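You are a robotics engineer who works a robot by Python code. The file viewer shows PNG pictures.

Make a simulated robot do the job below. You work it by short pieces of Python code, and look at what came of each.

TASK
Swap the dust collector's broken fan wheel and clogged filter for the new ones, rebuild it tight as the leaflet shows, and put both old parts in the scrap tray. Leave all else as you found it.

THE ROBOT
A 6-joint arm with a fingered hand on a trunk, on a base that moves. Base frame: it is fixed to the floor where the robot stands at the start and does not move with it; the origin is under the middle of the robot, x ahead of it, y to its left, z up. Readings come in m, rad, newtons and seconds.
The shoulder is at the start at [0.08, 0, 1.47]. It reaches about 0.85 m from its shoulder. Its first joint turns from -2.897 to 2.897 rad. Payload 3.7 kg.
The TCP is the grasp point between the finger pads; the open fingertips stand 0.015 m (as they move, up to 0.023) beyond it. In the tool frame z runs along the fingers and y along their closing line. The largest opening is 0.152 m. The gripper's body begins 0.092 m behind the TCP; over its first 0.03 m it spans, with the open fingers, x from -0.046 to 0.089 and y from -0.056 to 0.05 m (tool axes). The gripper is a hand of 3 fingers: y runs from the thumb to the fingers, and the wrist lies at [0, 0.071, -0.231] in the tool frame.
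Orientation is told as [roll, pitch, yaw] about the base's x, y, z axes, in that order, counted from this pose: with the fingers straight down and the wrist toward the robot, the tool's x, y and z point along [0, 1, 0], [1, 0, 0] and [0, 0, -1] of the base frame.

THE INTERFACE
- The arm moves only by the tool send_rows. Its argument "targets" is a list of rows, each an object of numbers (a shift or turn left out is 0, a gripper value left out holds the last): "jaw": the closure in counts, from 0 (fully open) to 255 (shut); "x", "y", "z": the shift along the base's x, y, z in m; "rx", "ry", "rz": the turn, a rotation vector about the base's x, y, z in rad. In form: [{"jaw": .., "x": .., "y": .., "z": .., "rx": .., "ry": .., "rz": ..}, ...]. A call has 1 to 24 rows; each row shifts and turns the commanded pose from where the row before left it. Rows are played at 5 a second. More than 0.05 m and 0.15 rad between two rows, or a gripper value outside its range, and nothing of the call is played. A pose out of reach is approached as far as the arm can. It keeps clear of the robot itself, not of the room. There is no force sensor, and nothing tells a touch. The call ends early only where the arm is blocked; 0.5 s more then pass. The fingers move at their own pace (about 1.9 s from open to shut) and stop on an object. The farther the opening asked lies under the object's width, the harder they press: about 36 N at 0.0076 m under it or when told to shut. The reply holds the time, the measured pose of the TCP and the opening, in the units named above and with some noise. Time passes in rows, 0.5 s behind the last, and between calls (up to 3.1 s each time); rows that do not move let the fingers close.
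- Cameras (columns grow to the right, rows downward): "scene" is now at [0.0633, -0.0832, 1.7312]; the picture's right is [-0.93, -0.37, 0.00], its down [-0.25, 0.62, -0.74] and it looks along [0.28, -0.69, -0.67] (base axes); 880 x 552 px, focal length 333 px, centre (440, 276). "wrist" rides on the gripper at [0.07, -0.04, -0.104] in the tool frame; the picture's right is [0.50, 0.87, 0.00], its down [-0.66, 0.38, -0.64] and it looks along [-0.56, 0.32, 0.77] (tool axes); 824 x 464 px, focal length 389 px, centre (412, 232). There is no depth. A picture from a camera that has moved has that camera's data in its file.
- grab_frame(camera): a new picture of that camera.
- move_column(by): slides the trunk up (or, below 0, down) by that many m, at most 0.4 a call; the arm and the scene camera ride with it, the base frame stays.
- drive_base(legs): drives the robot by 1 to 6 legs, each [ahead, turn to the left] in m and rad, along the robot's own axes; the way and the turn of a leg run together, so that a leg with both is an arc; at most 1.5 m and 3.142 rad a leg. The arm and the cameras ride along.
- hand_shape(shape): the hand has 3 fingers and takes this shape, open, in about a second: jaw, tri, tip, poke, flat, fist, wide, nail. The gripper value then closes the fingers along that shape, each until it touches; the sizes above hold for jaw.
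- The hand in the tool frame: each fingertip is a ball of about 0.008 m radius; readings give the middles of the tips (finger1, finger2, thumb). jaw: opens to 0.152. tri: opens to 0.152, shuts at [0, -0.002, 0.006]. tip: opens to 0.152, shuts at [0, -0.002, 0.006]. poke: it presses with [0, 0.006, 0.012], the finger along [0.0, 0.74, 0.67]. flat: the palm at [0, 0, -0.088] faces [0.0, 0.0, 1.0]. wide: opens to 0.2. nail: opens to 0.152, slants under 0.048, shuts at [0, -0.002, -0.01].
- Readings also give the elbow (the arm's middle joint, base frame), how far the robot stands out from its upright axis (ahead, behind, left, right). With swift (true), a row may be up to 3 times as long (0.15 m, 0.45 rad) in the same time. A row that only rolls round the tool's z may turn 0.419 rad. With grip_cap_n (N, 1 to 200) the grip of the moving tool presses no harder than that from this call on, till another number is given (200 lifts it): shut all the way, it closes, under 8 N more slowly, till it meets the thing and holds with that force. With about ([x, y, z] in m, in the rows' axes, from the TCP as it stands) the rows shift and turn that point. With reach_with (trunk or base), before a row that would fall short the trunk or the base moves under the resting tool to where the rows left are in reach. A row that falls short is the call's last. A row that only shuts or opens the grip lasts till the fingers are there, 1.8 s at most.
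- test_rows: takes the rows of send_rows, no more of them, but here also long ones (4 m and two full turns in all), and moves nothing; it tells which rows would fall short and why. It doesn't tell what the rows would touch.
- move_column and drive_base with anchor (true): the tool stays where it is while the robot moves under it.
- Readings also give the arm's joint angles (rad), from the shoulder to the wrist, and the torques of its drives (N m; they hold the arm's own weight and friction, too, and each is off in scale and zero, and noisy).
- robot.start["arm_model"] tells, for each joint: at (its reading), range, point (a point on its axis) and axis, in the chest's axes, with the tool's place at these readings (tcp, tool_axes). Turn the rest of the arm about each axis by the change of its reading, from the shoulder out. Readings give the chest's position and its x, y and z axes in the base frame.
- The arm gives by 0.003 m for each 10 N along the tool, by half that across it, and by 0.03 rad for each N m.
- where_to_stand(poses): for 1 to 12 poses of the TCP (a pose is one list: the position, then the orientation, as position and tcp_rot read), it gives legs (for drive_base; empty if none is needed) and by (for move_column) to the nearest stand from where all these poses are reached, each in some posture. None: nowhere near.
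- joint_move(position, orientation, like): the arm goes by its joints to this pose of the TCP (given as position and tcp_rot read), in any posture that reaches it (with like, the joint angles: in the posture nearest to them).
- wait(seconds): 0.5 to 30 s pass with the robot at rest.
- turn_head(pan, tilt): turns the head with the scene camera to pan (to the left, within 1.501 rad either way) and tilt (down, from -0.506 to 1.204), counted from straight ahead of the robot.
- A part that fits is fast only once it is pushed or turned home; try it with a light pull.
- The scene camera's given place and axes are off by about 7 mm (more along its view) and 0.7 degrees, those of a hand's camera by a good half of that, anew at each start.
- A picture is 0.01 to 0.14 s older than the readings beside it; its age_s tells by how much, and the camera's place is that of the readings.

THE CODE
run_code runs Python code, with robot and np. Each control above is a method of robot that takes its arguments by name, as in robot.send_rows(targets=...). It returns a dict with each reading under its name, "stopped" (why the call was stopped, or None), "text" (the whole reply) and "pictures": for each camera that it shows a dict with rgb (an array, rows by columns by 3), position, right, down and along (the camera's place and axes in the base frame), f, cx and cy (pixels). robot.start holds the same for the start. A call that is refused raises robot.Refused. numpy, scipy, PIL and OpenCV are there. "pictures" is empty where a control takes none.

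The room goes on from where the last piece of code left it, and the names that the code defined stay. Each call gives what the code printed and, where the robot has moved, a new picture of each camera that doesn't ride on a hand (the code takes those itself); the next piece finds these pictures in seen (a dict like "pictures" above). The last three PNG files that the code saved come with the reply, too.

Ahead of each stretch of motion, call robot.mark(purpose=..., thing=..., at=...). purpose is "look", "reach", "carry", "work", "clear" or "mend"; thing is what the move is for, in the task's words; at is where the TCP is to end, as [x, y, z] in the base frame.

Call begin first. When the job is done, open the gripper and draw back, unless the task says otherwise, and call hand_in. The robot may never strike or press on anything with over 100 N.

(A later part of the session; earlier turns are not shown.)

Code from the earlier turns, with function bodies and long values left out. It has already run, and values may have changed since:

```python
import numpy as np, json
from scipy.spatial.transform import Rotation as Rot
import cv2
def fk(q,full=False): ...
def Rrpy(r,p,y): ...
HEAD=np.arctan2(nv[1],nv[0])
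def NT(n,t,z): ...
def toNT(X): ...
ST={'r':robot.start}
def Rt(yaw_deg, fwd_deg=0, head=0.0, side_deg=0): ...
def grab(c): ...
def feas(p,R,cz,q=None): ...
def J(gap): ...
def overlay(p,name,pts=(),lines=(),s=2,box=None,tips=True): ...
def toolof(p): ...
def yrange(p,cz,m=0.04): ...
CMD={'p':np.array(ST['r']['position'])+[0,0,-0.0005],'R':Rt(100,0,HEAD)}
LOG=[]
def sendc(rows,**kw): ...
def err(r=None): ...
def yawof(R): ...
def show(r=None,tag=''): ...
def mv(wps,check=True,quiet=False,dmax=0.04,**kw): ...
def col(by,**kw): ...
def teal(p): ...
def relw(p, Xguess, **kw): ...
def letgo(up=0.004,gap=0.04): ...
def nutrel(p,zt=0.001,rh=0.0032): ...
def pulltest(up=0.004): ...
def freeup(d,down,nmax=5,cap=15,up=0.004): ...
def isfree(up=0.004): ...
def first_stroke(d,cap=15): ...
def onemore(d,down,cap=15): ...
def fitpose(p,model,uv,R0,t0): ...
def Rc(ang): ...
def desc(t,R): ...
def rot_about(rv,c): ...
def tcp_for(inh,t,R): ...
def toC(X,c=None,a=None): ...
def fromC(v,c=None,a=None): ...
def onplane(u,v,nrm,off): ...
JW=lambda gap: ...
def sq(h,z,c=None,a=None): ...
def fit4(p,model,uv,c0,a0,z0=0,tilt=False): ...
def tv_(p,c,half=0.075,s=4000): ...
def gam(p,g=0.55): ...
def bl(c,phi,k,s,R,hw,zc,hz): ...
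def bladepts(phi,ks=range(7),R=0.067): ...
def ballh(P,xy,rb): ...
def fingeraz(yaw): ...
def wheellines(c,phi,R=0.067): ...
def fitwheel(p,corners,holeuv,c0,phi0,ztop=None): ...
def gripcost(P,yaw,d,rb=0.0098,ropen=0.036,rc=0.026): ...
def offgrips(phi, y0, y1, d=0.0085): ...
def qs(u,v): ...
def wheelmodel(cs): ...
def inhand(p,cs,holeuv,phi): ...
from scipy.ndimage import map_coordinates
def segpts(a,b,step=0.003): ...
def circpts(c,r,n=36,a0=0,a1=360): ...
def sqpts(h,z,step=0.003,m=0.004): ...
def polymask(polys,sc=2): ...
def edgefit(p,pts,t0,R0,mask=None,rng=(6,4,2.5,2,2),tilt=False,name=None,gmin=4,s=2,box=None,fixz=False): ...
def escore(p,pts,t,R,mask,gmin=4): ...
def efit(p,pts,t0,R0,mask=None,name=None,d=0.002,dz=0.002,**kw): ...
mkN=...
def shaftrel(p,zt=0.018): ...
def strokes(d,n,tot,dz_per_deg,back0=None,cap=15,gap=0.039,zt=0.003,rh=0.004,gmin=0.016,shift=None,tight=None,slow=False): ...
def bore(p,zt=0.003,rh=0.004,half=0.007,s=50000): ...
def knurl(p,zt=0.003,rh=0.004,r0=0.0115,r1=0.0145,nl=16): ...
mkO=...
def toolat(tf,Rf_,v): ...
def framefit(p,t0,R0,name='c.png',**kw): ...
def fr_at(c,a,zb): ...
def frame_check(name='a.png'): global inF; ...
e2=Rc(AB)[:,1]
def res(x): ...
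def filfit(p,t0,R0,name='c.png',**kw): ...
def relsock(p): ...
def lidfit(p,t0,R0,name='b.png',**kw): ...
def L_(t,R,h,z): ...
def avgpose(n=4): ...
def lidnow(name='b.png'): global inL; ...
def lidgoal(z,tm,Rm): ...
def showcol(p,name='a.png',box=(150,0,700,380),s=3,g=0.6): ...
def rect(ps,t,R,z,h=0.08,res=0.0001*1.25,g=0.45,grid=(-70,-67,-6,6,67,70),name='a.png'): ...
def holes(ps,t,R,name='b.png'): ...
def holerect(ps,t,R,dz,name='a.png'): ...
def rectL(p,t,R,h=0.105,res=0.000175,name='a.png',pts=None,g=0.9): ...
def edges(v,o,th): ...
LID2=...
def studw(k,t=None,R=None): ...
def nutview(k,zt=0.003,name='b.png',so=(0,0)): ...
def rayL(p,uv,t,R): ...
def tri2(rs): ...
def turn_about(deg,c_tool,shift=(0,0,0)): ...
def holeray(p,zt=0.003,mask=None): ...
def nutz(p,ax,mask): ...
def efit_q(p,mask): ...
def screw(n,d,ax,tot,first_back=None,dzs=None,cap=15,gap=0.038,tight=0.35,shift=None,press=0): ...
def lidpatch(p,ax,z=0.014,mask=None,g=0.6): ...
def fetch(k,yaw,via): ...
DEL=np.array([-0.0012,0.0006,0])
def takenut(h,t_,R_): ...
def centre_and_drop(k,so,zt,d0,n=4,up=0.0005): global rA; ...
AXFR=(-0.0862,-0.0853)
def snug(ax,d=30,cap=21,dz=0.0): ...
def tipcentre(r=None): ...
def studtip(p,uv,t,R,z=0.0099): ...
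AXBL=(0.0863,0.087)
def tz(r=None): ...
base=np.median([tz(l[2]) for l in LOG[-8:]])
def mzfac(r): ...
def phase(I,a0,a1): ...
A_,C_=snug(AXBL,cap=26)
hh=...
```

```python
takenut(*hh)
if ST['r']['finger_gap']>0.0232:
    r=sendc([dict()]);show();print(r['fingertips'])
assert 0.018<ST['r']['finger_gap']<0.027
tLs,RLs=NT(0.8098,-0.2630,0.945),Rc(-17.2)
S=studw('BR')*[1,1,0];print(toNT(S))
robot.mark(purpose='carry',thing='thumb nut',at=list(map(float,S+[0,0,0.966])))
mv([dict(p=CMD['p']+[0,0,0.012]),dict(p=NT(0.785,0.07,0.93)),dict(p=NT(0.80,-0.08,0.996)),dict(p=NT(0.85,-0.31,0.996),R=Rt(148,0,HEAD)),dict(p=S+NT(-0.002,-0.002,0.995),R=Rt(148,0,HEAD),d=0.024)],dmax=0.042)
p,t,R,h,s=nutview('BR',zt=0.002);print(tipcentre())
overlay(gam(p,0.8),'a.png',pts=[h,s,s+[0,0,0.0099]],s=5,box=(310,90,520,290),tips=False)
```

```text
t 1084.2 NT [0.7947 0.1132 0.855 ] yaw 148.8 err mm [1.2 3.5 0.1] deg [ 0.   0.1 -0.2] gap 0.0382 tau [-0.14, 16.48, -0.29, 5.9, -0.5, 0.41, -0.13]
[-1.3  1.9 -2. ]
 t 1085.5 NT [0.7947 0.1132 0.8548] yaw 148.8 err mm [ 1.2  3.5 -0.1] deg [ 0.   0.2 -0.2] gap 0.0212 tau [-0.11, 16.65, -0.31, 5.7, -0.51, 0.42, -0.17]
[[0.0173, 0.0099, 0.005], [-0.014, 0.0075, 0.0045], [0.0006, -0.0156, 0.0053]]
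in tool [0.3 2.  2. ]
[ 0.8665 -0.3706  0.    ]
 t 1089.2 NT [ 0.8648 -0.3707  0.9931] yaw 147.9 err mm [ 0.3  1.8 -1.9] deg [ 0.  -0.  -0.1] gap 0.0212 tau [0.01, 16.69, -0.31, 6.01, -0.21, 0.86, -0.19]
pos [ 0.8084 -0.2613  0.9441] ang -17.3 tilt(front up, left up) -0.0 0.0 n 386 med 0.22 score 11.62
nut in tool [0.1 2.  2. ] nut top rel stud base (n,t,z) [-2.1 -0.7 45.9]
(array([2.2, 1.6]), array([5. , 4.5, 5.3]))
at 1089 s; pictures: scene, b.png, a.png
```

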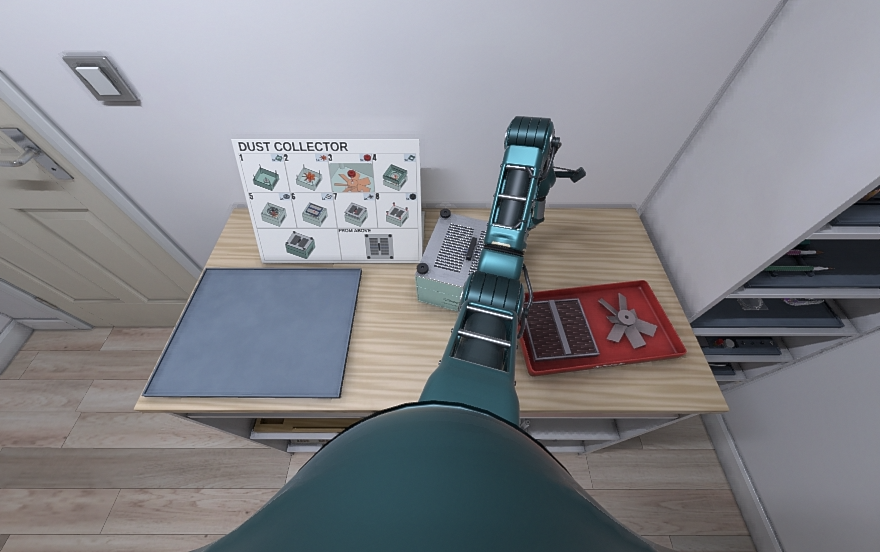

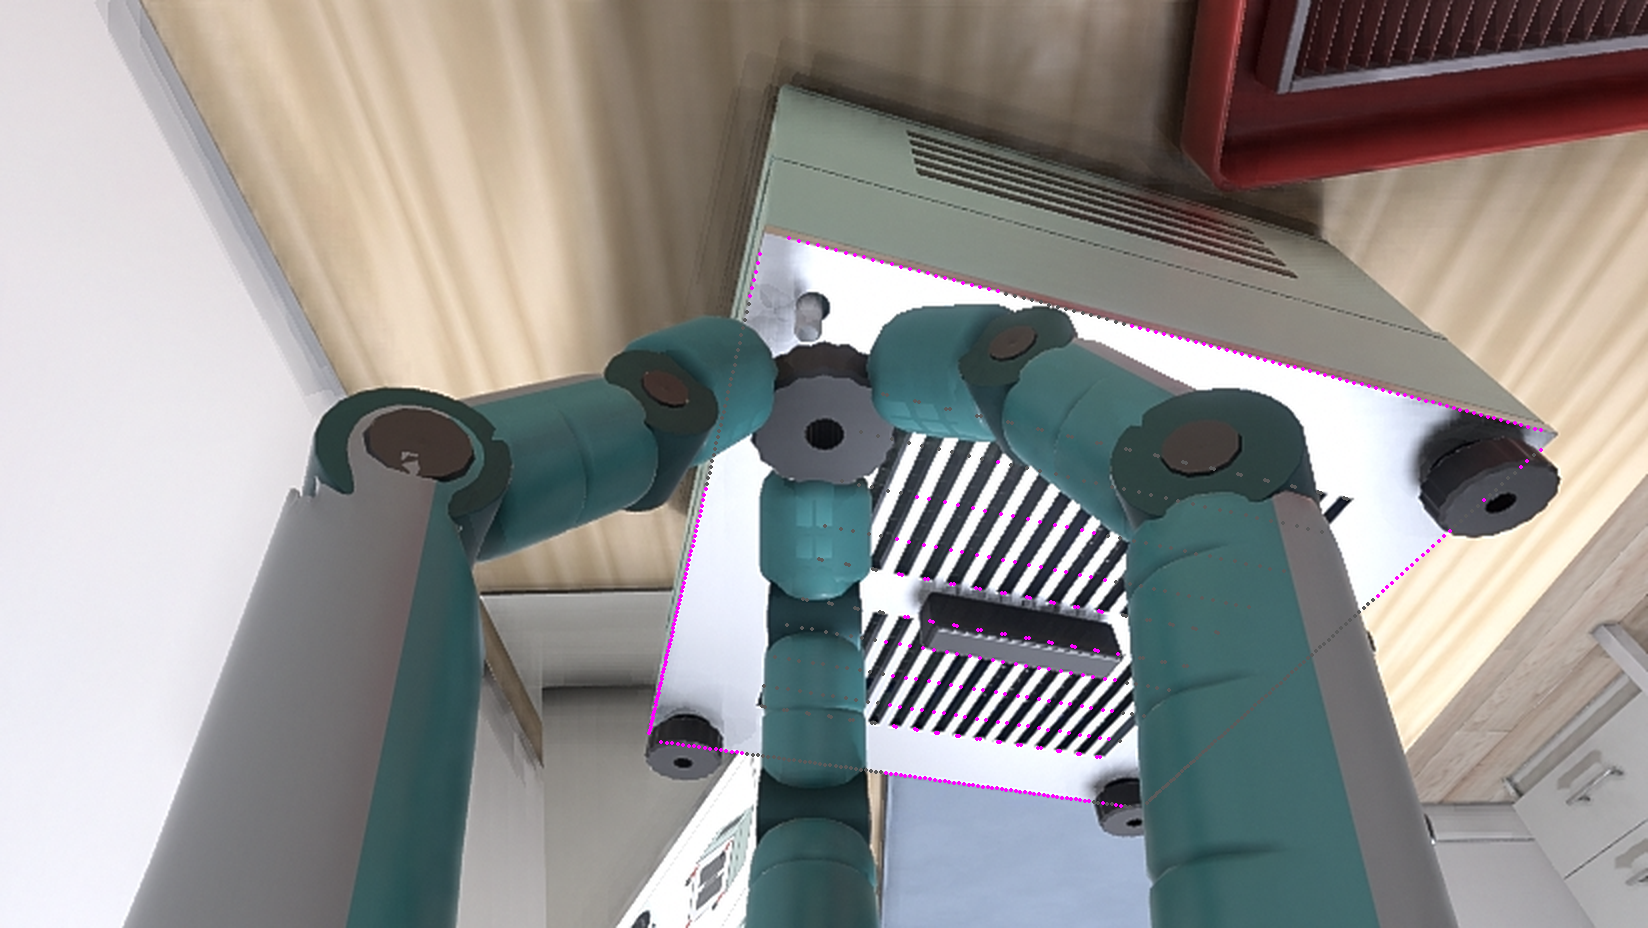

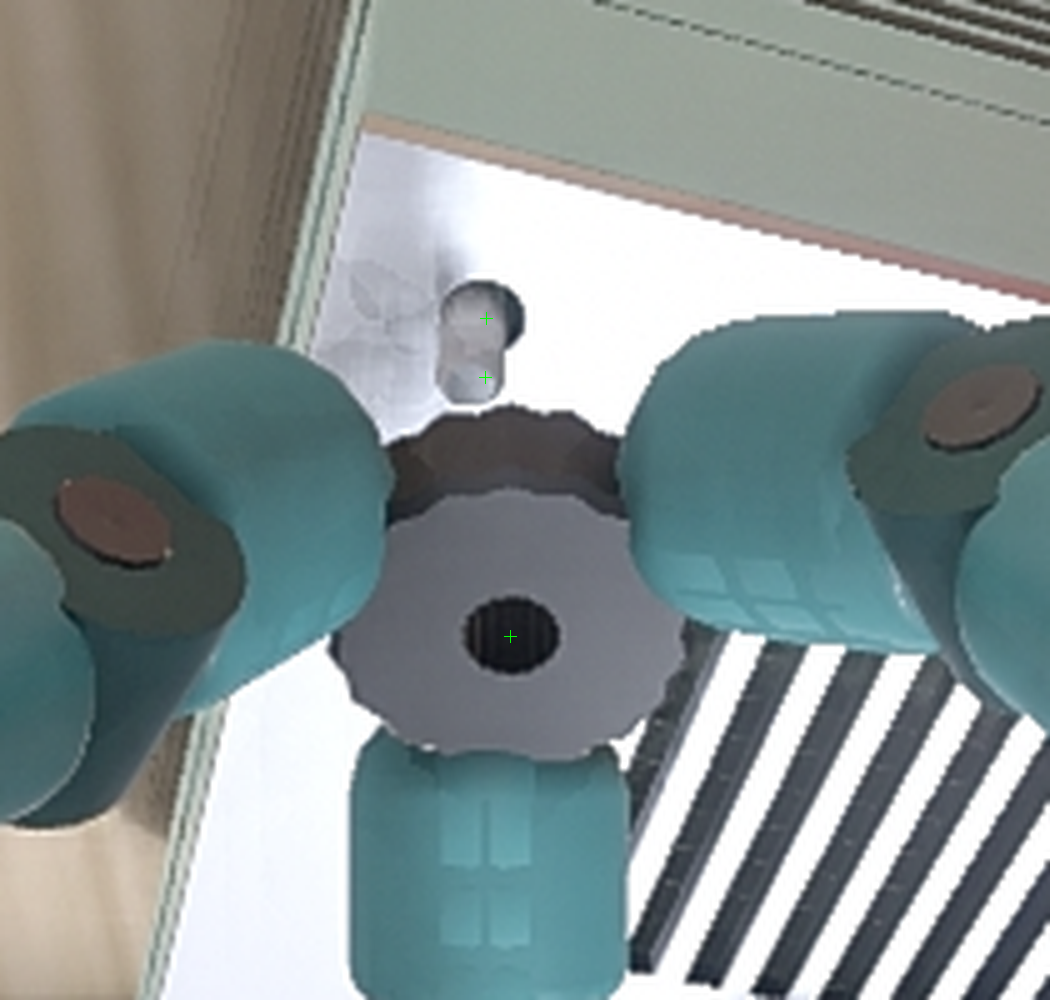

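```python
X=studtip(p,(310+470/5,90+386/5),t,R);print((X*1000).round(1))
SO=(X[0]-0.086,X[1]+0.086);ZT=0.0022
d,h=nutrel(p,ZT);d=h-(t+R@(X*[1,1,0]));print((toNT(d)*1000).round(1))
mv([dict(p=CMD['p']-d*[1,1,0]+[0,0,0.026-d[2]],d=0.007)]);rA=ST['r']
p,t,R,h,s=nutview('BR',zt=ZT,so=SO,name=None)
d=centre_and_drop('BR',SO,ZT,h-s,up=-0.0008 if (h-s)[2]>0.0265 else 0.0003,n=5)
```

```text
[ 87.  -84.9   9.9]
[-3.4 -1.3 45.7]
 t 1090.3 NT [ 0.8688 -0.368   0.9752] yaw 147.9 err mm [ 0.8  3.3 -0.1] deg [-0.2 -0.  -0.1] gap 0.0211 tau [-0.02, 16.97, -0.22, 6.14, -0.14, 0.76, -0.17]
pos [ 0.8082 -0.2617  0.9448] ang -17.1 tilt(front up, left up) -0.0 0.0 n 367 med 0.24 score 11.16
nut in tool [0.  2.  2.2] nut top rel stud base (n,t,z) [ 0.6  1.1 26.9]
 t 1091.0 NT [ 0.8685 -0.3697  0.9742] yaw 147.9 err mm [ 1.1  2.7 -0.3] deg [-0.2 -0.  -0.1] gap 0.0212 tau [0.01, 17.32, -0.35, 5.68, -0.16, 0.78, -0.18]
pos [ 0.8085 -0.2617  0.9441] ang -17.3 tilt(front up, left up) -0.0 0.0 n 363 med 0.25 score 11.14
nut in tool [0.  2.  2.2] nut top rel stud base (n,t,z) [ 0.8  0.1 26.9]
 t 1091.7 NT [ 0.8673 -0.3693  0.9735] yaw 147.9 err mm [ 0.5  3.2 -1. ] deg [-0.2 -0.  -0.1] gap 0.0211 tau [0.04, 16.98, -0.26, 5.99, -0.17, 0.86, -0.15]
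pos [ 0.8075 -0.2611  0.945 ] ang -17.2 tilt(front up, left up) -0.0 0.0 n 356 med 0.25 score 11.02
nut in tool [-0.1  2.1  2.2] nut top rel stud base (n,t,z) [-0.8  0.3 25.7]
 t 1092.4 NT [ 0.8681 -0.3692  0.9739] yaw 147.9 err mm [ 0.7  3.5 -0.6] deg [-0.2 -0.  -0.1] gap 0.0213 tau [-0.21, 16.77, -0.23, 5.76, -0.18, 0.77, -0.14]
pos [ 0.8087 -0.2624  0.9451] ang -17.3 tilt(front up, left up) -0.0 0.0 n 357 med 0.24 score 11.12
nut in tool [-0.   2.1  2.2] nut top rel stud base (n,t,z) [ 0.5  0.1 26.8]
 t 1093.1 NT [ 0.8694 -0.3688  0.9723] yaw 147.9 err mm [2.2 3.9 0.3] deg [-0.2 -0.  -0.1] gap 0.0213 tau [-0.1, 16.95, -0.3, 5.94, -0.15, 0.76, -0.16]
[-0.2  0.1  0.5]
pos [ 0.8084 -0.2608  0.9444] ang -17.1 tilt(front up, left up) -0.0 0.0 n 335 med 0.25 score 10.68
nut in tool [-0.1  2.1  2.2] nut top rel stud base (n,t,z) [ 0.5  0.  24.6]
 t 1093.8 NT [ 0.8683 -0.3686  0.9702] yaw 147.9 err mm [1.4 4.1 0.7] deg [-0.2 -0.  -0.1] gap 0.0213 tau [-0.12, 16.88, -0.21, 5.76, -0.14, 0.8, -0.15]
[0.1 0.  0. ]
pos [ 0.8096 -0.2614  0.9444] ang -17.1 tilt(front up, left up) -0.0 0.0 n 338 med 0.24 score 10.83
nut in tool [-0.2  2.1  2.2] nut top rel stud base (n,t,z) [-0.4  0.1 22.3]
 t 1094.5 NT [ 0.8686 -0.3685  0.9684] yaw 147.9 err mm [1.5 4.4 1.4] deg [-0.2 -0.  -0.1] gap 0.0213 tau [0.09, 16.61, -0.25, 5.69, 0.0, 0.86, -0.13]
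[ 0.6  0.2 -0.6]
pos [ 0.8095 -0.2612  0.9442] ang -17.3 tilt(front up, left up) -0.0 0.0 n 343 med 0.25 score 10.93
nut in tool [-0.2  2.1  2.2] nut top rel stud base (n,t,z) [-0.3  0.7 20.4]
 t 1095.2 NT [ 0.8682 -0.3691  0.9648] yaw 147.9 err mm [0.9 4.1 0.3] deg [-0.2 -0.  -0.1] gap 0.0209 tau [-0.19, 16.92, -0.28, 5.49, 0.05, 0.9, -0.1]
[ 0.9  0.3 -0.8]
pos [ 0.8079 -0.2622  0.9458] ang -17.1 tilt(front up, left up) -0.0 0.0 n 342 med 0.24 score 11.10
nut in tool [0.1 1.9 2.2] nut top rel stud base (n,t,z) [-0.3 -0.4 16.6]
at 1095 s; pictures: scene, b.png
```

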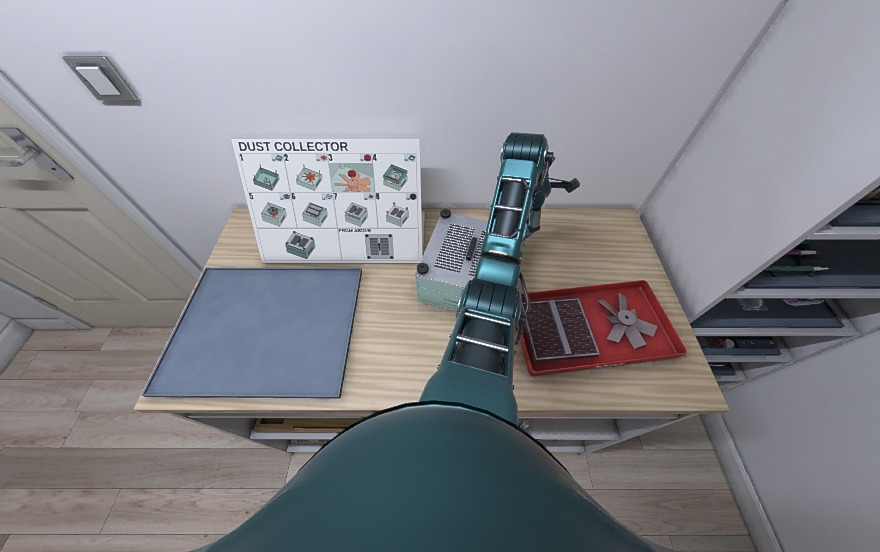

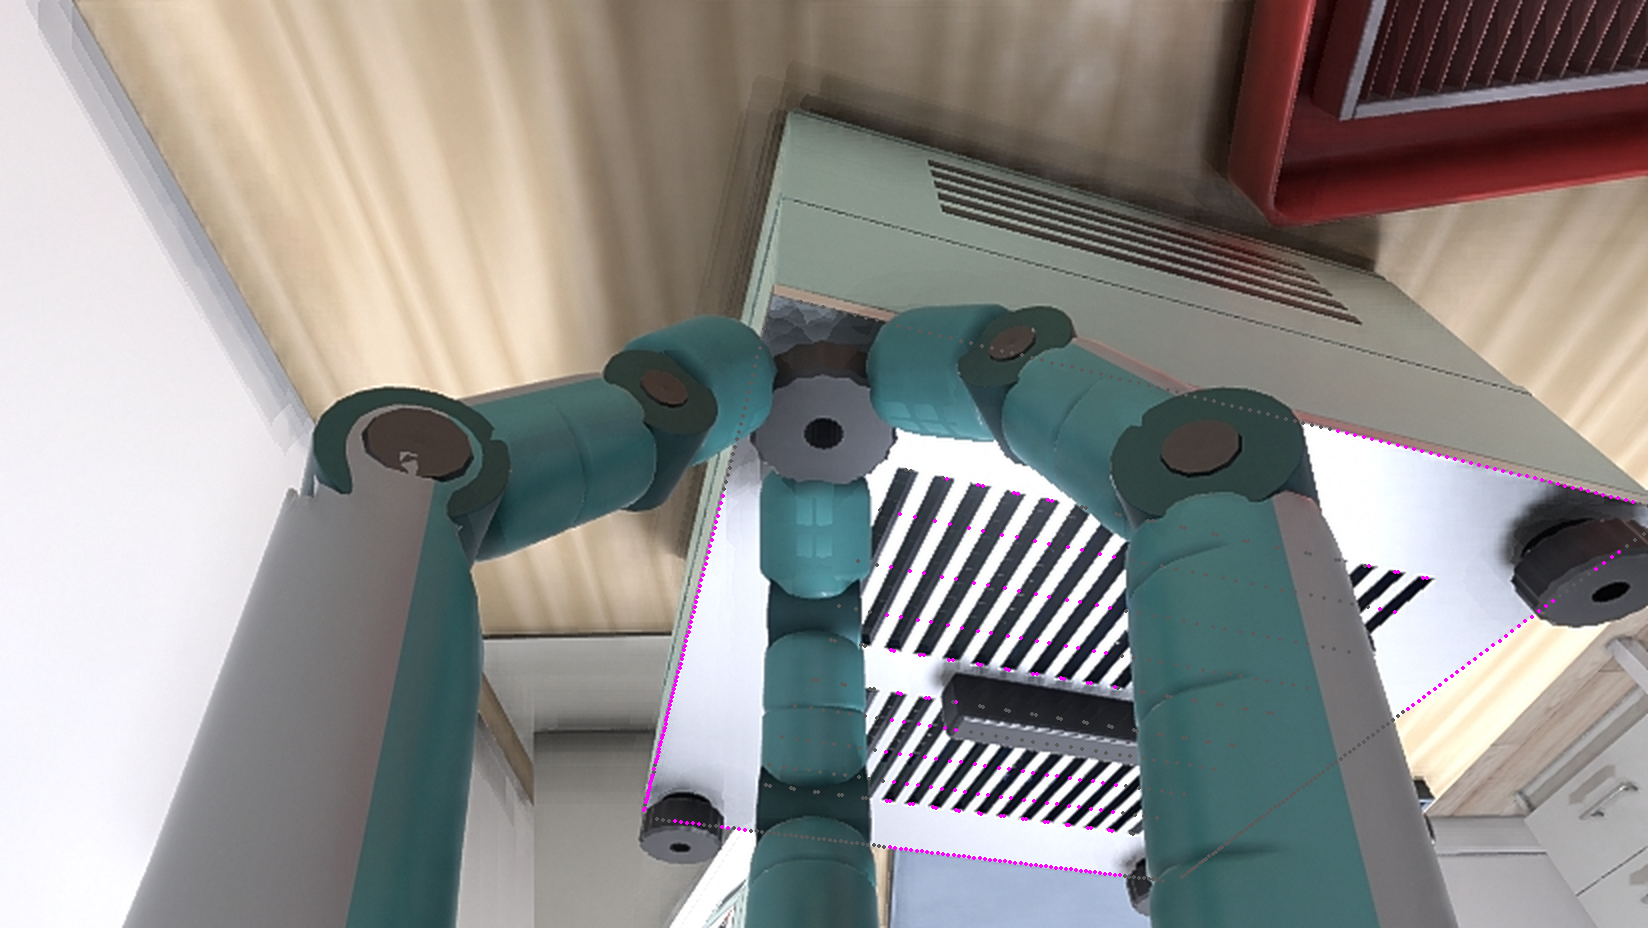

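```python
robot.mark(purpose='work',thing='thumb nut',at=list(map(float,S+[0,0,0.962])))
AXBR=(0.0868,-0.085);c_=np.array([0.0014,0.0013,0])
pc_=CMD['p']+CMD['R']@c_
print([(y,feas(pc_,Rt(y,0,HEAD),1.283)[0]) for y in (63,65,67,69,149,150,151)])
r=turn_about(-80,c_,NT(0,0,-0.001))
p=grab('wrist');X,tl,Xw=nutz(p,AXBR,mkN);print((X*1000).round(1),(tl*1000).round(1))
tot=screw(5,82,AXBR,80,dzs=0.00005,shift=CMD['R']@c_,tight=0.3)
```

```text
[(63, np.float64(0.0)), (65, np.float64(0.12)), (67, np.float64(0.22)), (69, np.float64(0.22)), (149, np.float64(0.07)), (150, np.float64(0.06)), (151, np.float64(0.04))]
 t 1097.7 NT [ 0.8669 -0.3724  0.964 ] yaw 67.8 err mm [0.7 3.  0.5] deg [-0.2 -0.1 -0.2] gap 0.0218 tau [0.13, 18.5, -0.34, 5.16, -0.29, 0.14, -0.19]
[ 87.  -85.4  16.9] [ 87.  -87.6  18.2]
162 nut [ 87.  -85.5  16.8] tool [ 86.8 -87.1  17.2] err [2.  3.1 0.4] [-0.27 -0.2  -0.23] gap 0.021 tau [-2.02, 20.3, -0.13, 5.67, 0.16, 0.03, -0.19] lid pos [ 0.8117 -0.2618  0.9456] ang -17.4 
244 nut [ 87.  -85.6  16.5] tool [ 85.8 -87.1  17.2] err [ 2.   2.1 -0.3] [-0.08  0.1  -0.17] gap 0.0219 tau [-0.4, 19.81, -0.26, 6.56, -0.58, 0.39, -0.09] lid pos [ 0.8093 -0.2629  0.9453] ang -17.1 
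326 nut [ 87.  -85.5  16.2] tool [ 85.7 -87.2  18.2] err [ 0.7  2.6 -0.9] [ 0.02  0.05 -0.17] gap 0.0212 tau [-0.7, 20.06, -0.23, 6.53, -0.62, 0.64, 0.08] lid pos [ 0.8101 -0.2641  0.9458] ang -17.4 
408 nut [ 87.  -85.5  16.1] tool [ 85.5 -85.6  18.2] err [0.8 4.2 0.6] [-0.2  -0.04 -0.  ] gap 0.0218 tau [0.02, 19.3, -0.26, 5.6, -0.73, 0.42, -0.06] lid pos [ 0.8093 -0.2635  0.9451] ang -17.3 
490 nut [ 87.  -85.4  15.6] tool [ 86.1 -87.3  17.7] err [1.4 1.8 0.9] [-0.08  0.1   0.11] gap 0.0223 tau [0.2, 19.67, -0.23, 6.39, -0.55, 0.48, 0.0] lid pos [ 0.8116 -0.2625  0.9455] ang -17.9
at 1123 s; pictures: scene, a.png
```

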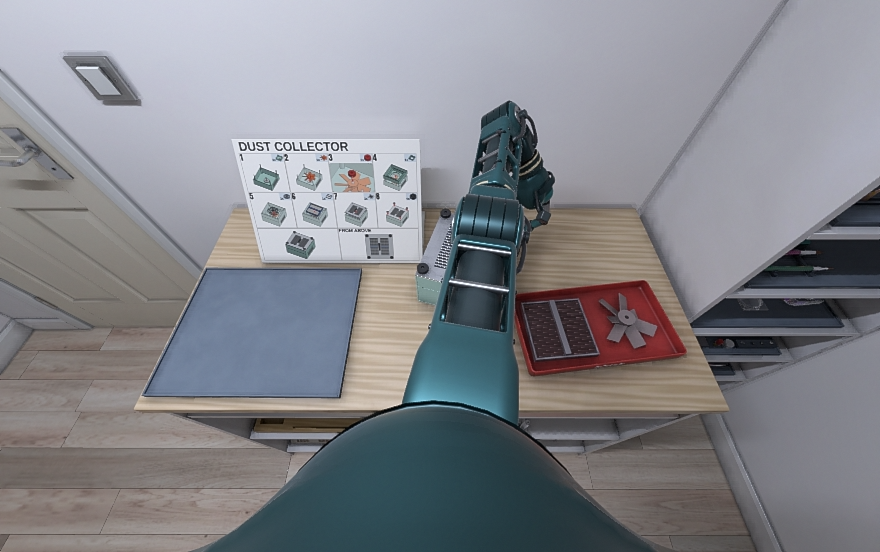

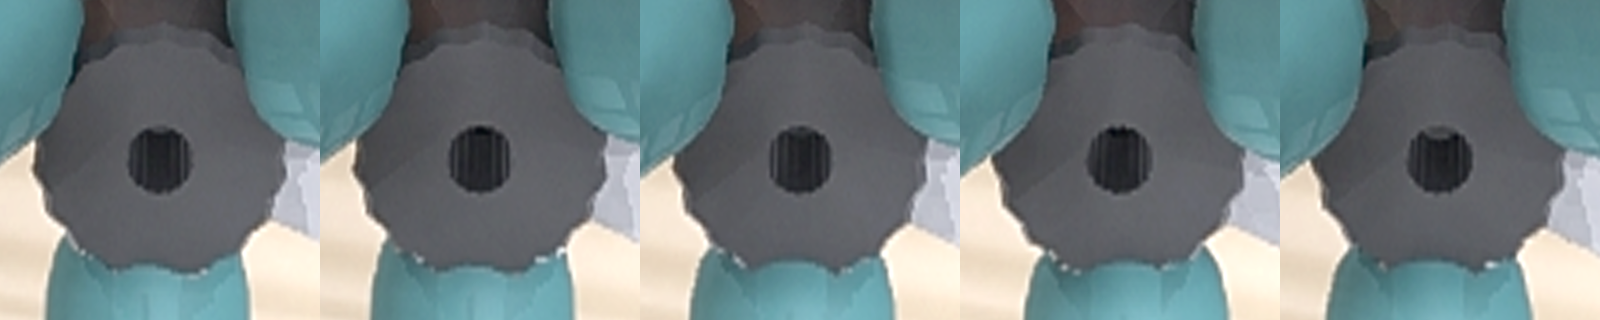

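```python
AXBR=(0.087,-0.0855);base=np.median([tz(l[2]) for l in LOG[-5:]]);print(base)
for i in range(12):
    tot=screw(1,82,AXBR,tot,dzs=0.0,shift={0:0.0006*e2+[0,0,-0.0005],5:np.array([0,0,-0.00075])}.get(i),tight=0.5);print('  torque rise %.2f'%(tz()-base))
    if tz()-base>0.14 or err()[1][2]>0.5 or not 0.015<ST['r']['finger_gap']<0.03: break
```

```text
-0.202
572 nut [ 87.  -85.4  15.2] tool [ 86.5 -87.1  17.6] err [1.4 1.2 1.8] [-0.16  0.06 -0.17] gap 0.0189 tau [-1.2, 18.64, -0.33, 5.4, 0.15, 0.07, -0.25] lid pos [ 0.8084 -0.263   0.9459] ang -17.2 
  torque rise -0.08
654 nut [ 87.  -85.4  15.2] tool [ 86.  -86.9  16.3] err [ 0.6  1.3 -0.8] [-0.24  0.16 -0.23] gap 0.0216 tau [-0.96, 20.24, -0.2, 6.2, -0.06, 0.3, -0.11] lid pos [ 0.8106 -0.2635  0.9466] ang -17.5 
  torque rise -0.03
736 nut [ 87.  -85.5  14.4] tool [ 86.2 -86.2  16.9] err [ 2.   3.2 -0. ] [ 0.1   0.08 -0.12] gap 0.0218 tau [-1.26, 18.65, -0.29, 4.99, 0.02, -0.09, -0.28] lid pos [ 0.8099 -0.263   0.9457] ang -17.3 
  torque rise -0.04
818 nut [ 87.  -85.5  14.9] tool [ 85.7 -86.3  16.8] err [ 2.2  1.6 -1. ] [-0.09  0.22 -0.12] gap 0.0206 tau [-0.05, 20.49, -0.37, 6.53, -0.39, 0.92, 0.11] lid pos [ 0.8103 -0.2627  0.9454] ang -17.5 
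  torque rise -0.06
900 nut [ 87.  -85.4  14.6] tool [ 87.  -87.5  17.3] err [1.6 1.1 0.3] [-0.19  0.45 -0.  ] gap 0.0194 tau [-1.16, 20.67, -0.31, 6.67, -0.2, 0.08, -0.21] lid pos [ 0.8103 -0.263   0.9447] ang -17.2 
  torque rise -0.04
982 nut [ 87.  -85.5  14.5] tool [ 86.1 -86.9  16.8] err [2.4 1.9 0.8] [-0.16  0.06 -0.23] gap 0.0221 tau [-1.64, 19.08, -0.24, 5.63, -0.1, -0.5, -0.43] lid pos [ 0.811  -0.263   0.9459] ang -17.1 
  torque rise -0.03
1064 nut [ 87.  -85.5  14.4] tool [ 85.7 -86.5  16.5] err [2.1 2.3 0.7] [-0.07 -0.16 -0.52] gap 0.0217 tau [-1.06, 20.08, -0.26, 5.87, -0.05, 0.22, -0.1] lid pos [ 0.8107 -0.2633  0.9442] ang -17.5 
  torque rise 0.01
1146 nut [ 87.  -85.6  14.7] tool [ 86.6 -86.3  17.3] err [ 2.7  2.7 -0.1] [-0.31  0.31 -0.4 ] gap 0.0206 tau [-0.94, 19.45, -0.31, 6.18, -0.11, 0.19, -0.22] lid pos [ 0.8098 -0.2623  0.9461] ang -17.3 
  torque rise -0.09
1228 nut [ 87.  -85.6  14.4] tool [ 86.3 -86.7  17. ] err [ 2.3  2.4 -0.3] [-0.29  0.05  0.28] gap 0.0221 tau [-1.21, 19.2, -0.26, 5.92, -0.13, 0.07, -0.02] lid pos [ 0.8128 -0.2621  0.944 ] ang -18.4 
  torque rise 0.15
at 1167 s; pictures: scene, a.png
```

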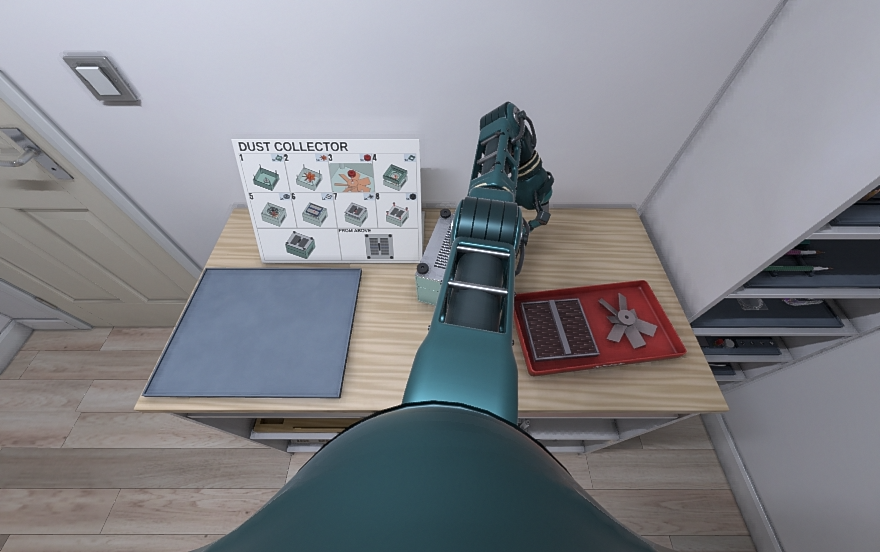

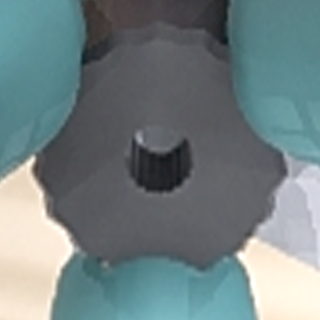

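```python
base=-0.24
A_,C_=snug(AXBR,d=50,cap=25);print('torque rise',tz(LOG[-2][2])-base)
print(phase(A_,100,220),phase(C_,100,220))
```

```text
nut [ 87.  -85.5  14.1] lid pos [ 0.8103 -0.2615  0.946 ] ang -17.4 
 t 1172.0 NT [ 0.8659 -0.3691  0.961 ] yaw 68.3 err mm [ 0.3  4.  -1.2] deg [0.1 0.3 0.3] gap 0.0185 tau [-0.18, 22.18, -0.1, 7.22, -0.6, 1.13, 0.59]
nut [ 87.  -85.6  14.3] lid pos [ 0.8129 -0.2625  0.9458] ang -18.6 
 t 1173.5 NT [ 0.8676 -0.3694  0.9624] yaw 68.1 err mm [2.1 3.7 0.2] deg [-0.   0.1  0.1] gap 0.0412 tau [-0.13, 18.52, -0.21, 5.7, -0.5, 0.17, -0.22]
nut [ 87.  -85.5  14. ] lid pos [ 0.8103 -0.2627  0.9455] ang -17.2 
torque rise 0.378
(-0.3, np.float64(2.9)) (7.5, np.float64(2.9))
at 1174 s; pictures: scene, a.png
```

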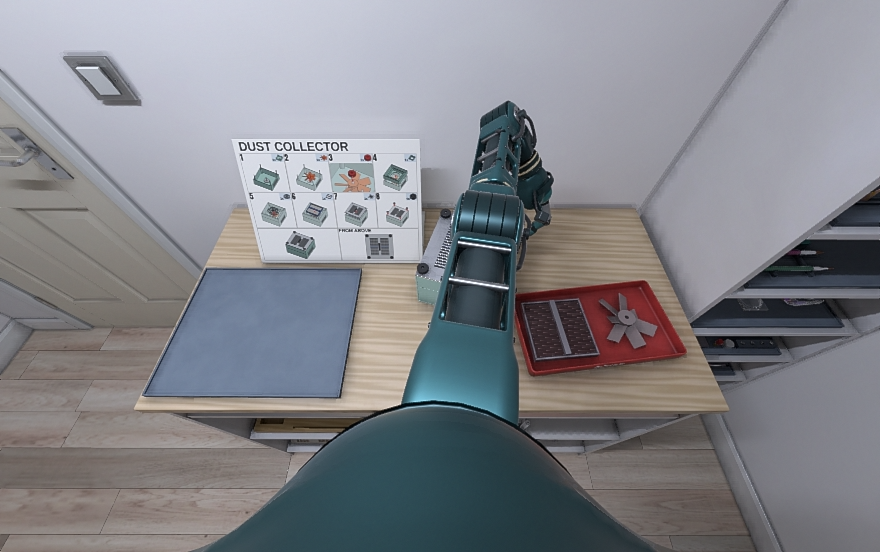

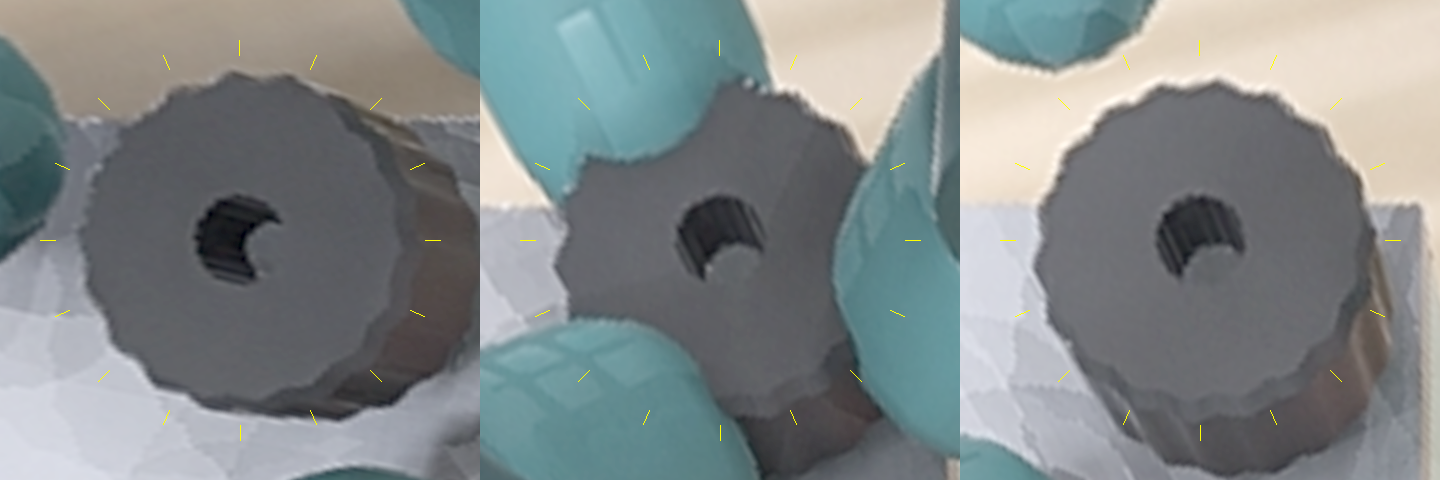

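```python
C0_=C_
A_,C_=snug(AXBR,d=28,cap=25);print('torque rise',tz(LOG[-2][2])-base)
print(phase(C0_,100,220),phase(C_,100,220),phase(C0_,40,140),phase(C_,40,140))
```

```text
nut [ 87.  -85.5  14. ] lid pos [ 0.8098 -0.2631  0.9451] ang -17.0 
 t 1176.8 NT [ 0.8676 -0.3716  0.9625] yaw 68.6 err mm [2.1 1.5 0.3] deg [-0.2 -0.   0.6] gap 0.0206 tau [-0.48, 17.3, -0.57, 4.48, -0.17, -0.94, -0.21]
nut [ 87.  -85.5  14. ] lid pos [ 0.8103 -0.2619  0.9449] ang -17.3 
 t 1178.2 NT [ 0.8667 -0.3706  0.9621] yaw 68.2 err mm [ 1.1  2.5 -0.1] deg [-0.2  0.   0.2] gap 0.0413 tau [0.06, 19.35, -0.21, 5.33, -0.51, 0.2, -0.16]
nut [ 87.  -85.5  14.3] lid pos [ 0.8106 -0.263   0.9453] ang -17.1 
torque rise 0.406
(7.5, np.float64(2.9)) (-4.3, np.float64(2.8)) (3.8, np.float64(3.0)) (-9.2, np.float64(2.9))
at 1178 s; pictures: scene, a.png
```

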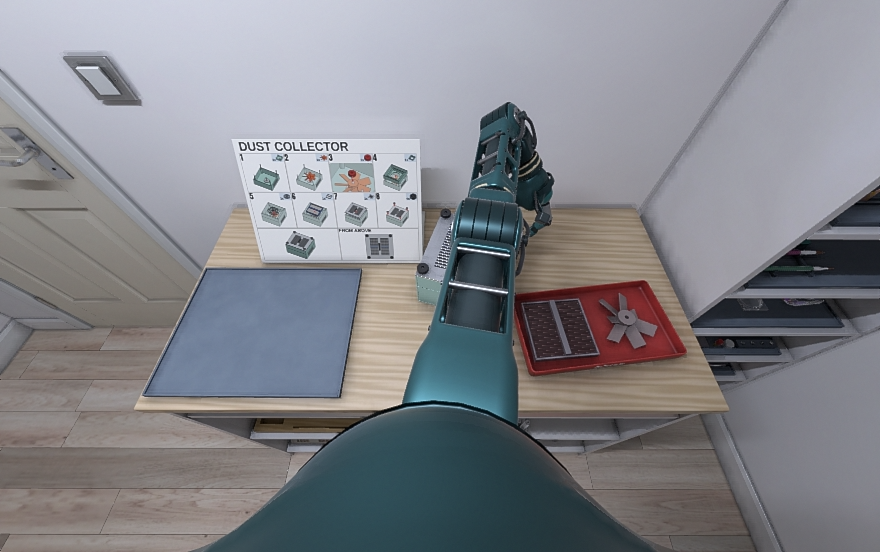

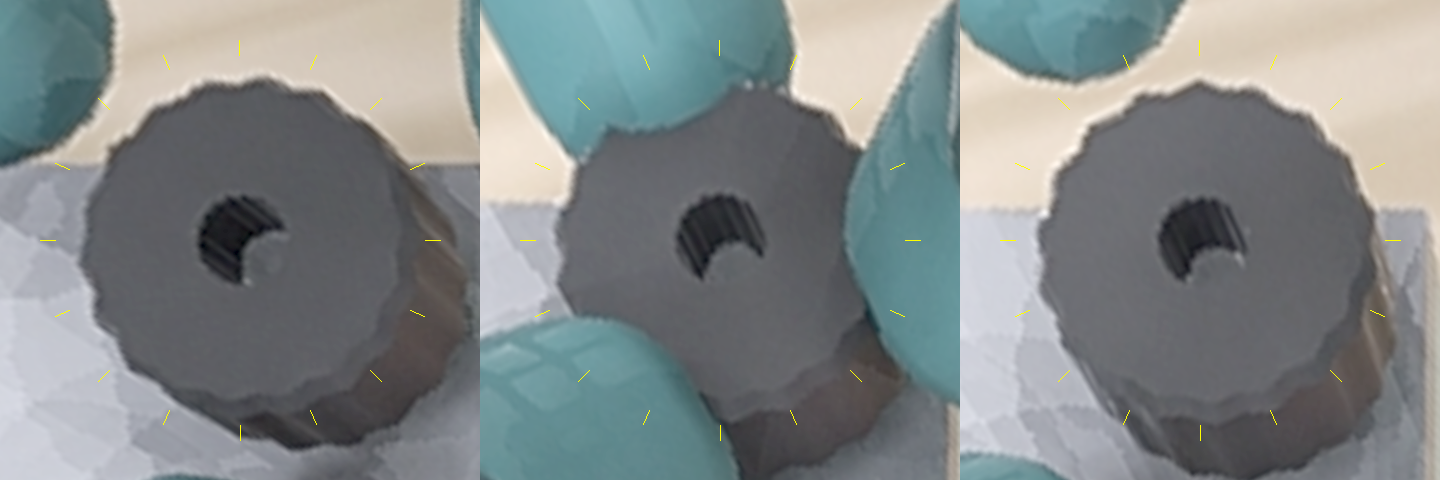

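```python
for i in list(range(0,19))+list(range(24,34)):
    P_,R_,r=LOG[i];print(i,r['t'],round(yawof(R_),1),r['finger_gap'],'tz %.2f'%tz(r),'yawerr %.2f'%np.degrees(Rot.from_matrix(Rrpy(*r['tcp_rot'])@R_.T).as_rotvec()[2]),r['joint torques'])
```

```text
0 74.7 69.0 0.0398 tz -0.22 yawerr -0.14 [-0.45, 18.36, -0.37, 5.18, -0.42, 0.26, -0.12]
1 76.2 69.0 0.0204 tz -0.26 yawerr 0.09 [0.05, 18.25, -0.25, 5.85, -0.47, 0.42, -0.09]
2 77.1 89.0 0.0191 tz -0.44 yawerr 0.02 [0.12, 19.66, -0.09, 5.88, -0.48, 0.59, -0.2]
3 77.9 99.0 0.019 tz -0.35 yawerr -0.06 [-0.25, 19.62, -0.34, 7.03, -0.49, 0.76, -0.05]
4 78.9 149.0 0.019 tz -0.33 yawerr 0.07 [-0.81, 17.66, -0.25, 6.81, 0.38, 0.75, -0.03]
5 83.5 149.0 0.022 tz -0.51 yawerr 0.13 [-0.27, 18.42, -0.34, 6.41, 0.17, 1.04, -0.09]
6 88.4 149.0 0.02 tz -0.56 yawerr 0.24 [-0.25, 17.22, -0.23, 6.15, 0.1, 1.03, -0.15]
7 93.0 149.0 0.0188 tz -0.72 yawerr 0.18 [-0.45, 19.28, -0.13, 6.96, 0.23, 1.72, -0.03]
8 97.7 149.0 0.0195 tz -0.46 yawerr 0.07 [-1.4, 19.47, -0.25, 6.67, 0.33, 1.08, -0.03]
9 102.7 149.0 0.0207 tz -0.62 yawerr 0.24 [-0.46, 20.37, -0.15, 7.57, 0.05, 1.52, -0.01]
10 107.6 149.0 0.02 tz -0.53 yawerr 0.07 [0.61, 18.64, -0.34, 7.21, -0.18, 0.67, -0.26]
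11 112.5 149.0 0.0207 tz -0.52 yawerr 0.13 [-1.47, 20.44, -0.17, 8.08, 0.19, 1.38, 0.03]
12 117.1 149.0 0.0193 tz -0.36 yawerr 0.30 [-0.81, 18.2, -0.23, 6.83, 0.36, 0.91, 0.0]
13 122.1 149.0 0.0218 tz -0.74 yawerr 0.19 [-0.41, 20.03, -0.2, 7.55, 0.0, 1.69, -0.06]
14 122.6 149.0 0.0216 tz -0.77 yawerr 0.19 [-0.02, 21.77, -0.41, 8.69, -0.31, 1.71, -0.09]
15 127.1 149.0 0.0196 tz -1.01 yawerr 0.41 [0.56, 22.37, -0.16, 8.32, -0.17, 2.12, -0.16]
16 132.0 149.0 0.0206 tz -0.41 yawerr 0.41 [-1.96, 20.63, -0.3, 7.08, 0.69, 1.41, 0.15]
17 137.1 149.0 0.0213 tz -0.71 yawerr 0.24 [0.09, 20.74, -0.31, 7.6, -0.1, 1.31, -0.19]
18 142.0 149.0 0.0225 tz -0.52 yawerr 0.01 [0.31, 17.63, -0.22, 6.23, -0.14, 0.93, -0.15]
24 153.5 104.0 0.0387 tz -0.31 yawerr -0.36 [-0.31, 18.39, -0.1, 6.1, -0.59, 0.42, -0.14]
25 154.5 103.0 0.0385 tz -0.29 yawerr 0.35 [1.16, 17.75, -0.15, 4.76, -0.5, 0.48, -0.1]
26 156.2 168.0 0.0184 tz -0.26 yawerr -0.36 [0.24, 14.73, -0.37, 4.7, -0.11, -0.95, -0.64]
27 161.1 168.0 0.0191 tz -0.58 yawerr 0.26 [1.22, 16.6, -0.23, 6.06, -0.26, 0.88, -0.23]
28 165.6 168.0 0.0225 tz -0.85 yawerr 0.21 [2.36, 17.71, -0.16, 6.63, -0.83, 0.88, -0.5]
29 169.9 168.0 0.0185 tz -0.59 yawerr 0.38 [0.92, 17.86, -0.39, 6.49, -0.31, 1.04, -0.17]
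30 174.6 168.0 0.02 tz -0.90 yawerr 0.49 [2.26, 17.57, -0.11, 6.3, -0.73, 1.1, -0.46]
31 179.3 168.0 0.0186 tz -1.02 yawerr 0.21 [1.21, 19.68, -0.35, 7.55, -0.35, 1.85, -0.28]
32 183.9 168.0 0.021 tz -1.13 yawerr 0.38 [2.57, 18.2, -0.07, 6.64, -0.85, 1.59, -0.49]
33 188.4 168.0 0.0173 tz -0.68 yawerr 0.03 [1.26, 18.0, -0.25, 5.85, -0.41, 0.99, -0.28]
at 1178 s; pictures: none, as the robot has not moved
```

```python
tLs,RLs=NT(0.810,-0.2628,0.945),Rc(-17.2)
def plan(n1=5,n2=9):
    c=np.array([0.810,-0.2628]);a=-17.2;out=[(c.copy(),a)]
    for i in range(n1):
        r_=np.radians(a);c=c+np.array([[np.cos(r_),-np.sin(r_)],[np.sin(r_),np.cos(r_)]])@np.array([0.05,0.009])/n1;out.append((c.copy(),a))
    for i in range(n2):
        da=17.2/n2;r_=np.radians(a+da/2);c=c+np.array([np.cos(r_),np.sin(r_)])*0.083/n2;a+=da;out.append((c.copy(),a))
    return out
def sdist(c,a,X):
    r_=np.radians(a);d=np.array(X)-c;b=np.abs([d@[np.cos(r_),np.sin(r_)],d@[-np.sin(r_),np.cos(r_)]])-0.1
    return np.linalg.norm(np.maximum(b,0))+min(b.max(),0)
PL=plan()
def pushpose(c,a,z=0.912,back=0.150):
    r_=np.radians(a);return dict(p=NT(c[0]-back*np.cos(r_),c[1]-back*np.sin(r_),z),R=Rt(120+a,0,HEAD))
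for c,a in PL:
    w=pushpose(c,a);print(c.round(3),round(a,1),'tray %.3f leaflet %.3f'%(sdist(c,a,(0.7465,-0.354)),sdist(c,a,(0.86,-0.148))),[feas(w['p'],w['R'],z)[0] for z in (1.283,1.33,1.38,1.43)])
for z in (1.283,1.33,1.38,1.43):
    print(z,[ (k,yrange(studw(k)+[0,0,0.017],z),yrange(studw(k)+[0,0,0.042],z)) for k in ('FR','FL')], yrange(NT(0.65,-0.215,0.975),z))
```

```text
[ 0.81  -0.263] -17.2 tray 0.006 leaflet 0.024 [-1, np.float64(0.0), np.float64(0.13), np.float64(0.27)]
[ 0.82  -0.264] -17.2 tray 0.008 leaflet 0.023 [-1, np.float64(0.02), np.float64(0.15), np.float64(0.28)]
[ 0.83  -0.265] -17.2 tray 0.009 leaflet 0.021 [-1, np.float64(0.03), np.float64(0.16), np.float64(0.3)]
[ 0.84  -0.267] -17.2 tray 0.011 leaflet 0.019 [-1, np.float64(0.04), np.float64(0.17), np.float64(0.31)]
[ 0.85  -0.268] -17.2 tray 0.013 leaflet 0.017 [-1, np.float64(0.06), np.float64(0.19), np.float64(0.32)]
[ 0.86  -0.269] -17.2 tray 0.015 leaflet 0.015 [-1, np.float64(0.07), np.float64(0.2), np.float64(0.34)]
[ 0.869 -0.272] -15.3 tray 0.012 leaflet 0.017 [np.float64(0.0), np.float64(0.11), np.float64(0.24), np.float64(0.38)]
[ 0.878 -0.274] -13.4 tray 0.013 leaflet 0.018 [np.float64(0.03), np.float64(0.15), np.float64(0.28), np.float64(0.42)]
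[ 0.887 -0.276] -11.5 tray 0.023 leaflet 0.020 [np.float64(0.07), np.float64(0.18), np.float64(0.31), np.float64(0.45)]
[ 0.896 -0.278] -9.6 tray 0.035 leaflet 0.022 [np.float64(0.1), np.float64(0.22), np.float64(0.35), np.float64(0.49)]
[ 0.905 -0.279] -7.6 tray 0.048 leaflet 0.024 [np.float64(0.14), np.float64(0.26), np.float64(0.39), np.float64(0.53)]
[ 0.915 -0.28 ] -5.7 tray 0.060 leaflet 0.026 [np.float64(0.17), np.float64(0.29), np.float64(0.43), np.float64(0.57)]
[ 0.924 -0.281] -3.8 tray 0.072 leaflet 0.028 [np.float64(0.21), np.float64(0.33), np.float64(0.46), np.float64(0.61)]
[ 0.933 -0.281] -1.9 tray 0.084 leaflet 0.031 [np.float64(0.24), np.float64(0.36), np.float64(0.5), np.float64(0.65)]
[ 0.942 -0.281] 0.0 tray 0.096 leaflet 0.033 [np.float64(0.28), np.float64(0.4), np.float64(0.54), np.float64(0.69)]
1.283 [('FR', (123, 144, 21), None), ('FL', (132, 168, 36), (147, 168, 21))] None
1.33 [('FR', (102, 147, 45), (111, 147, 36)), ('FL', (117, 171, 54), (123, 171, 48))] (141, 159, 18)
1.38 [('FR', (87, 150, 63), (93, 150, 57)), ('FL', (102, 171, 69), (108, 171, 63))] (114, 162, 48)
1.43 [('FR', (72, 150, 78), (78, 150, 72)), ('FL', (87, 174, 87), (96, 174, 78))] (99, 165, 66)
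at 1178 s; pictures: none, as the robot has not moved
```

```python
robot.mark(purpose='clear',thing='thumb nut',at=list(map(float,CMD['p']+[0,0,0.14])))
col(0.14)
def overnut(ax): return (tLs+RLs@np.array([ax[0],ax[1],0]))*[1,1,0]
P=overnut(AXFR)
robot.mark(purpose='reach',thing='thumb nut',at=list(map(float,P+[0,0,0.962])))
mv([dict(p=NT(0.78,-0.35,1.06),R=Rt(112,0,HEAD),jaw=J(0.04)),dict(p=P+NT(-0.002,-0.002,0.984),R=Rt(132,0,HEAD),d=0.03)],dmax=0.04)
def centreover(ax,name='b.png'):
    p=grab('wrist');t,R=efit(p,LID2,tLs,RLs,mkO,name=name,d=0.002,dz=0.0015);ST['lid']=(t,R);t_,R_=toolof(p)
    d=t+R@np.array([ax[0],ax[1],0.0165])-(t_+R_@DEL);print('to go',(toNT(d)*1000).round(1));return d
d=centreover(AXFR)
```

```text
col t 1180.3 NT [ 0.8678 -0.3708  1.1012] yaw 68.2 err mm [ 2.2  2.3 -1. ] deg [-0.2  0.   0.2] gap 0.0413 tau [0.12, 19.2, -0.23, 5.69, -0.55, 0.06, -0.23]
chest 1.422
 t 1183.0 NT [ 0.702  -0.3208  0.9842] yaw 131.9 err mm [ 1.5 -0.   0.2] deg [-0.   0.  -0.1] gap 0.0413 tau [-0.12, 10.23, -0.24, 5.14, -0.25, 0.62, -0.14]
pos [ 0.8107 -0.2618  0.9453] ang -17.3 tilt(front up, left up) -0.0 0.0 n 363 med 0.25 score 11.55
to go [ -0.9   1.8 -23.7]
at 1183 s; pictures: scene, b.png
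```

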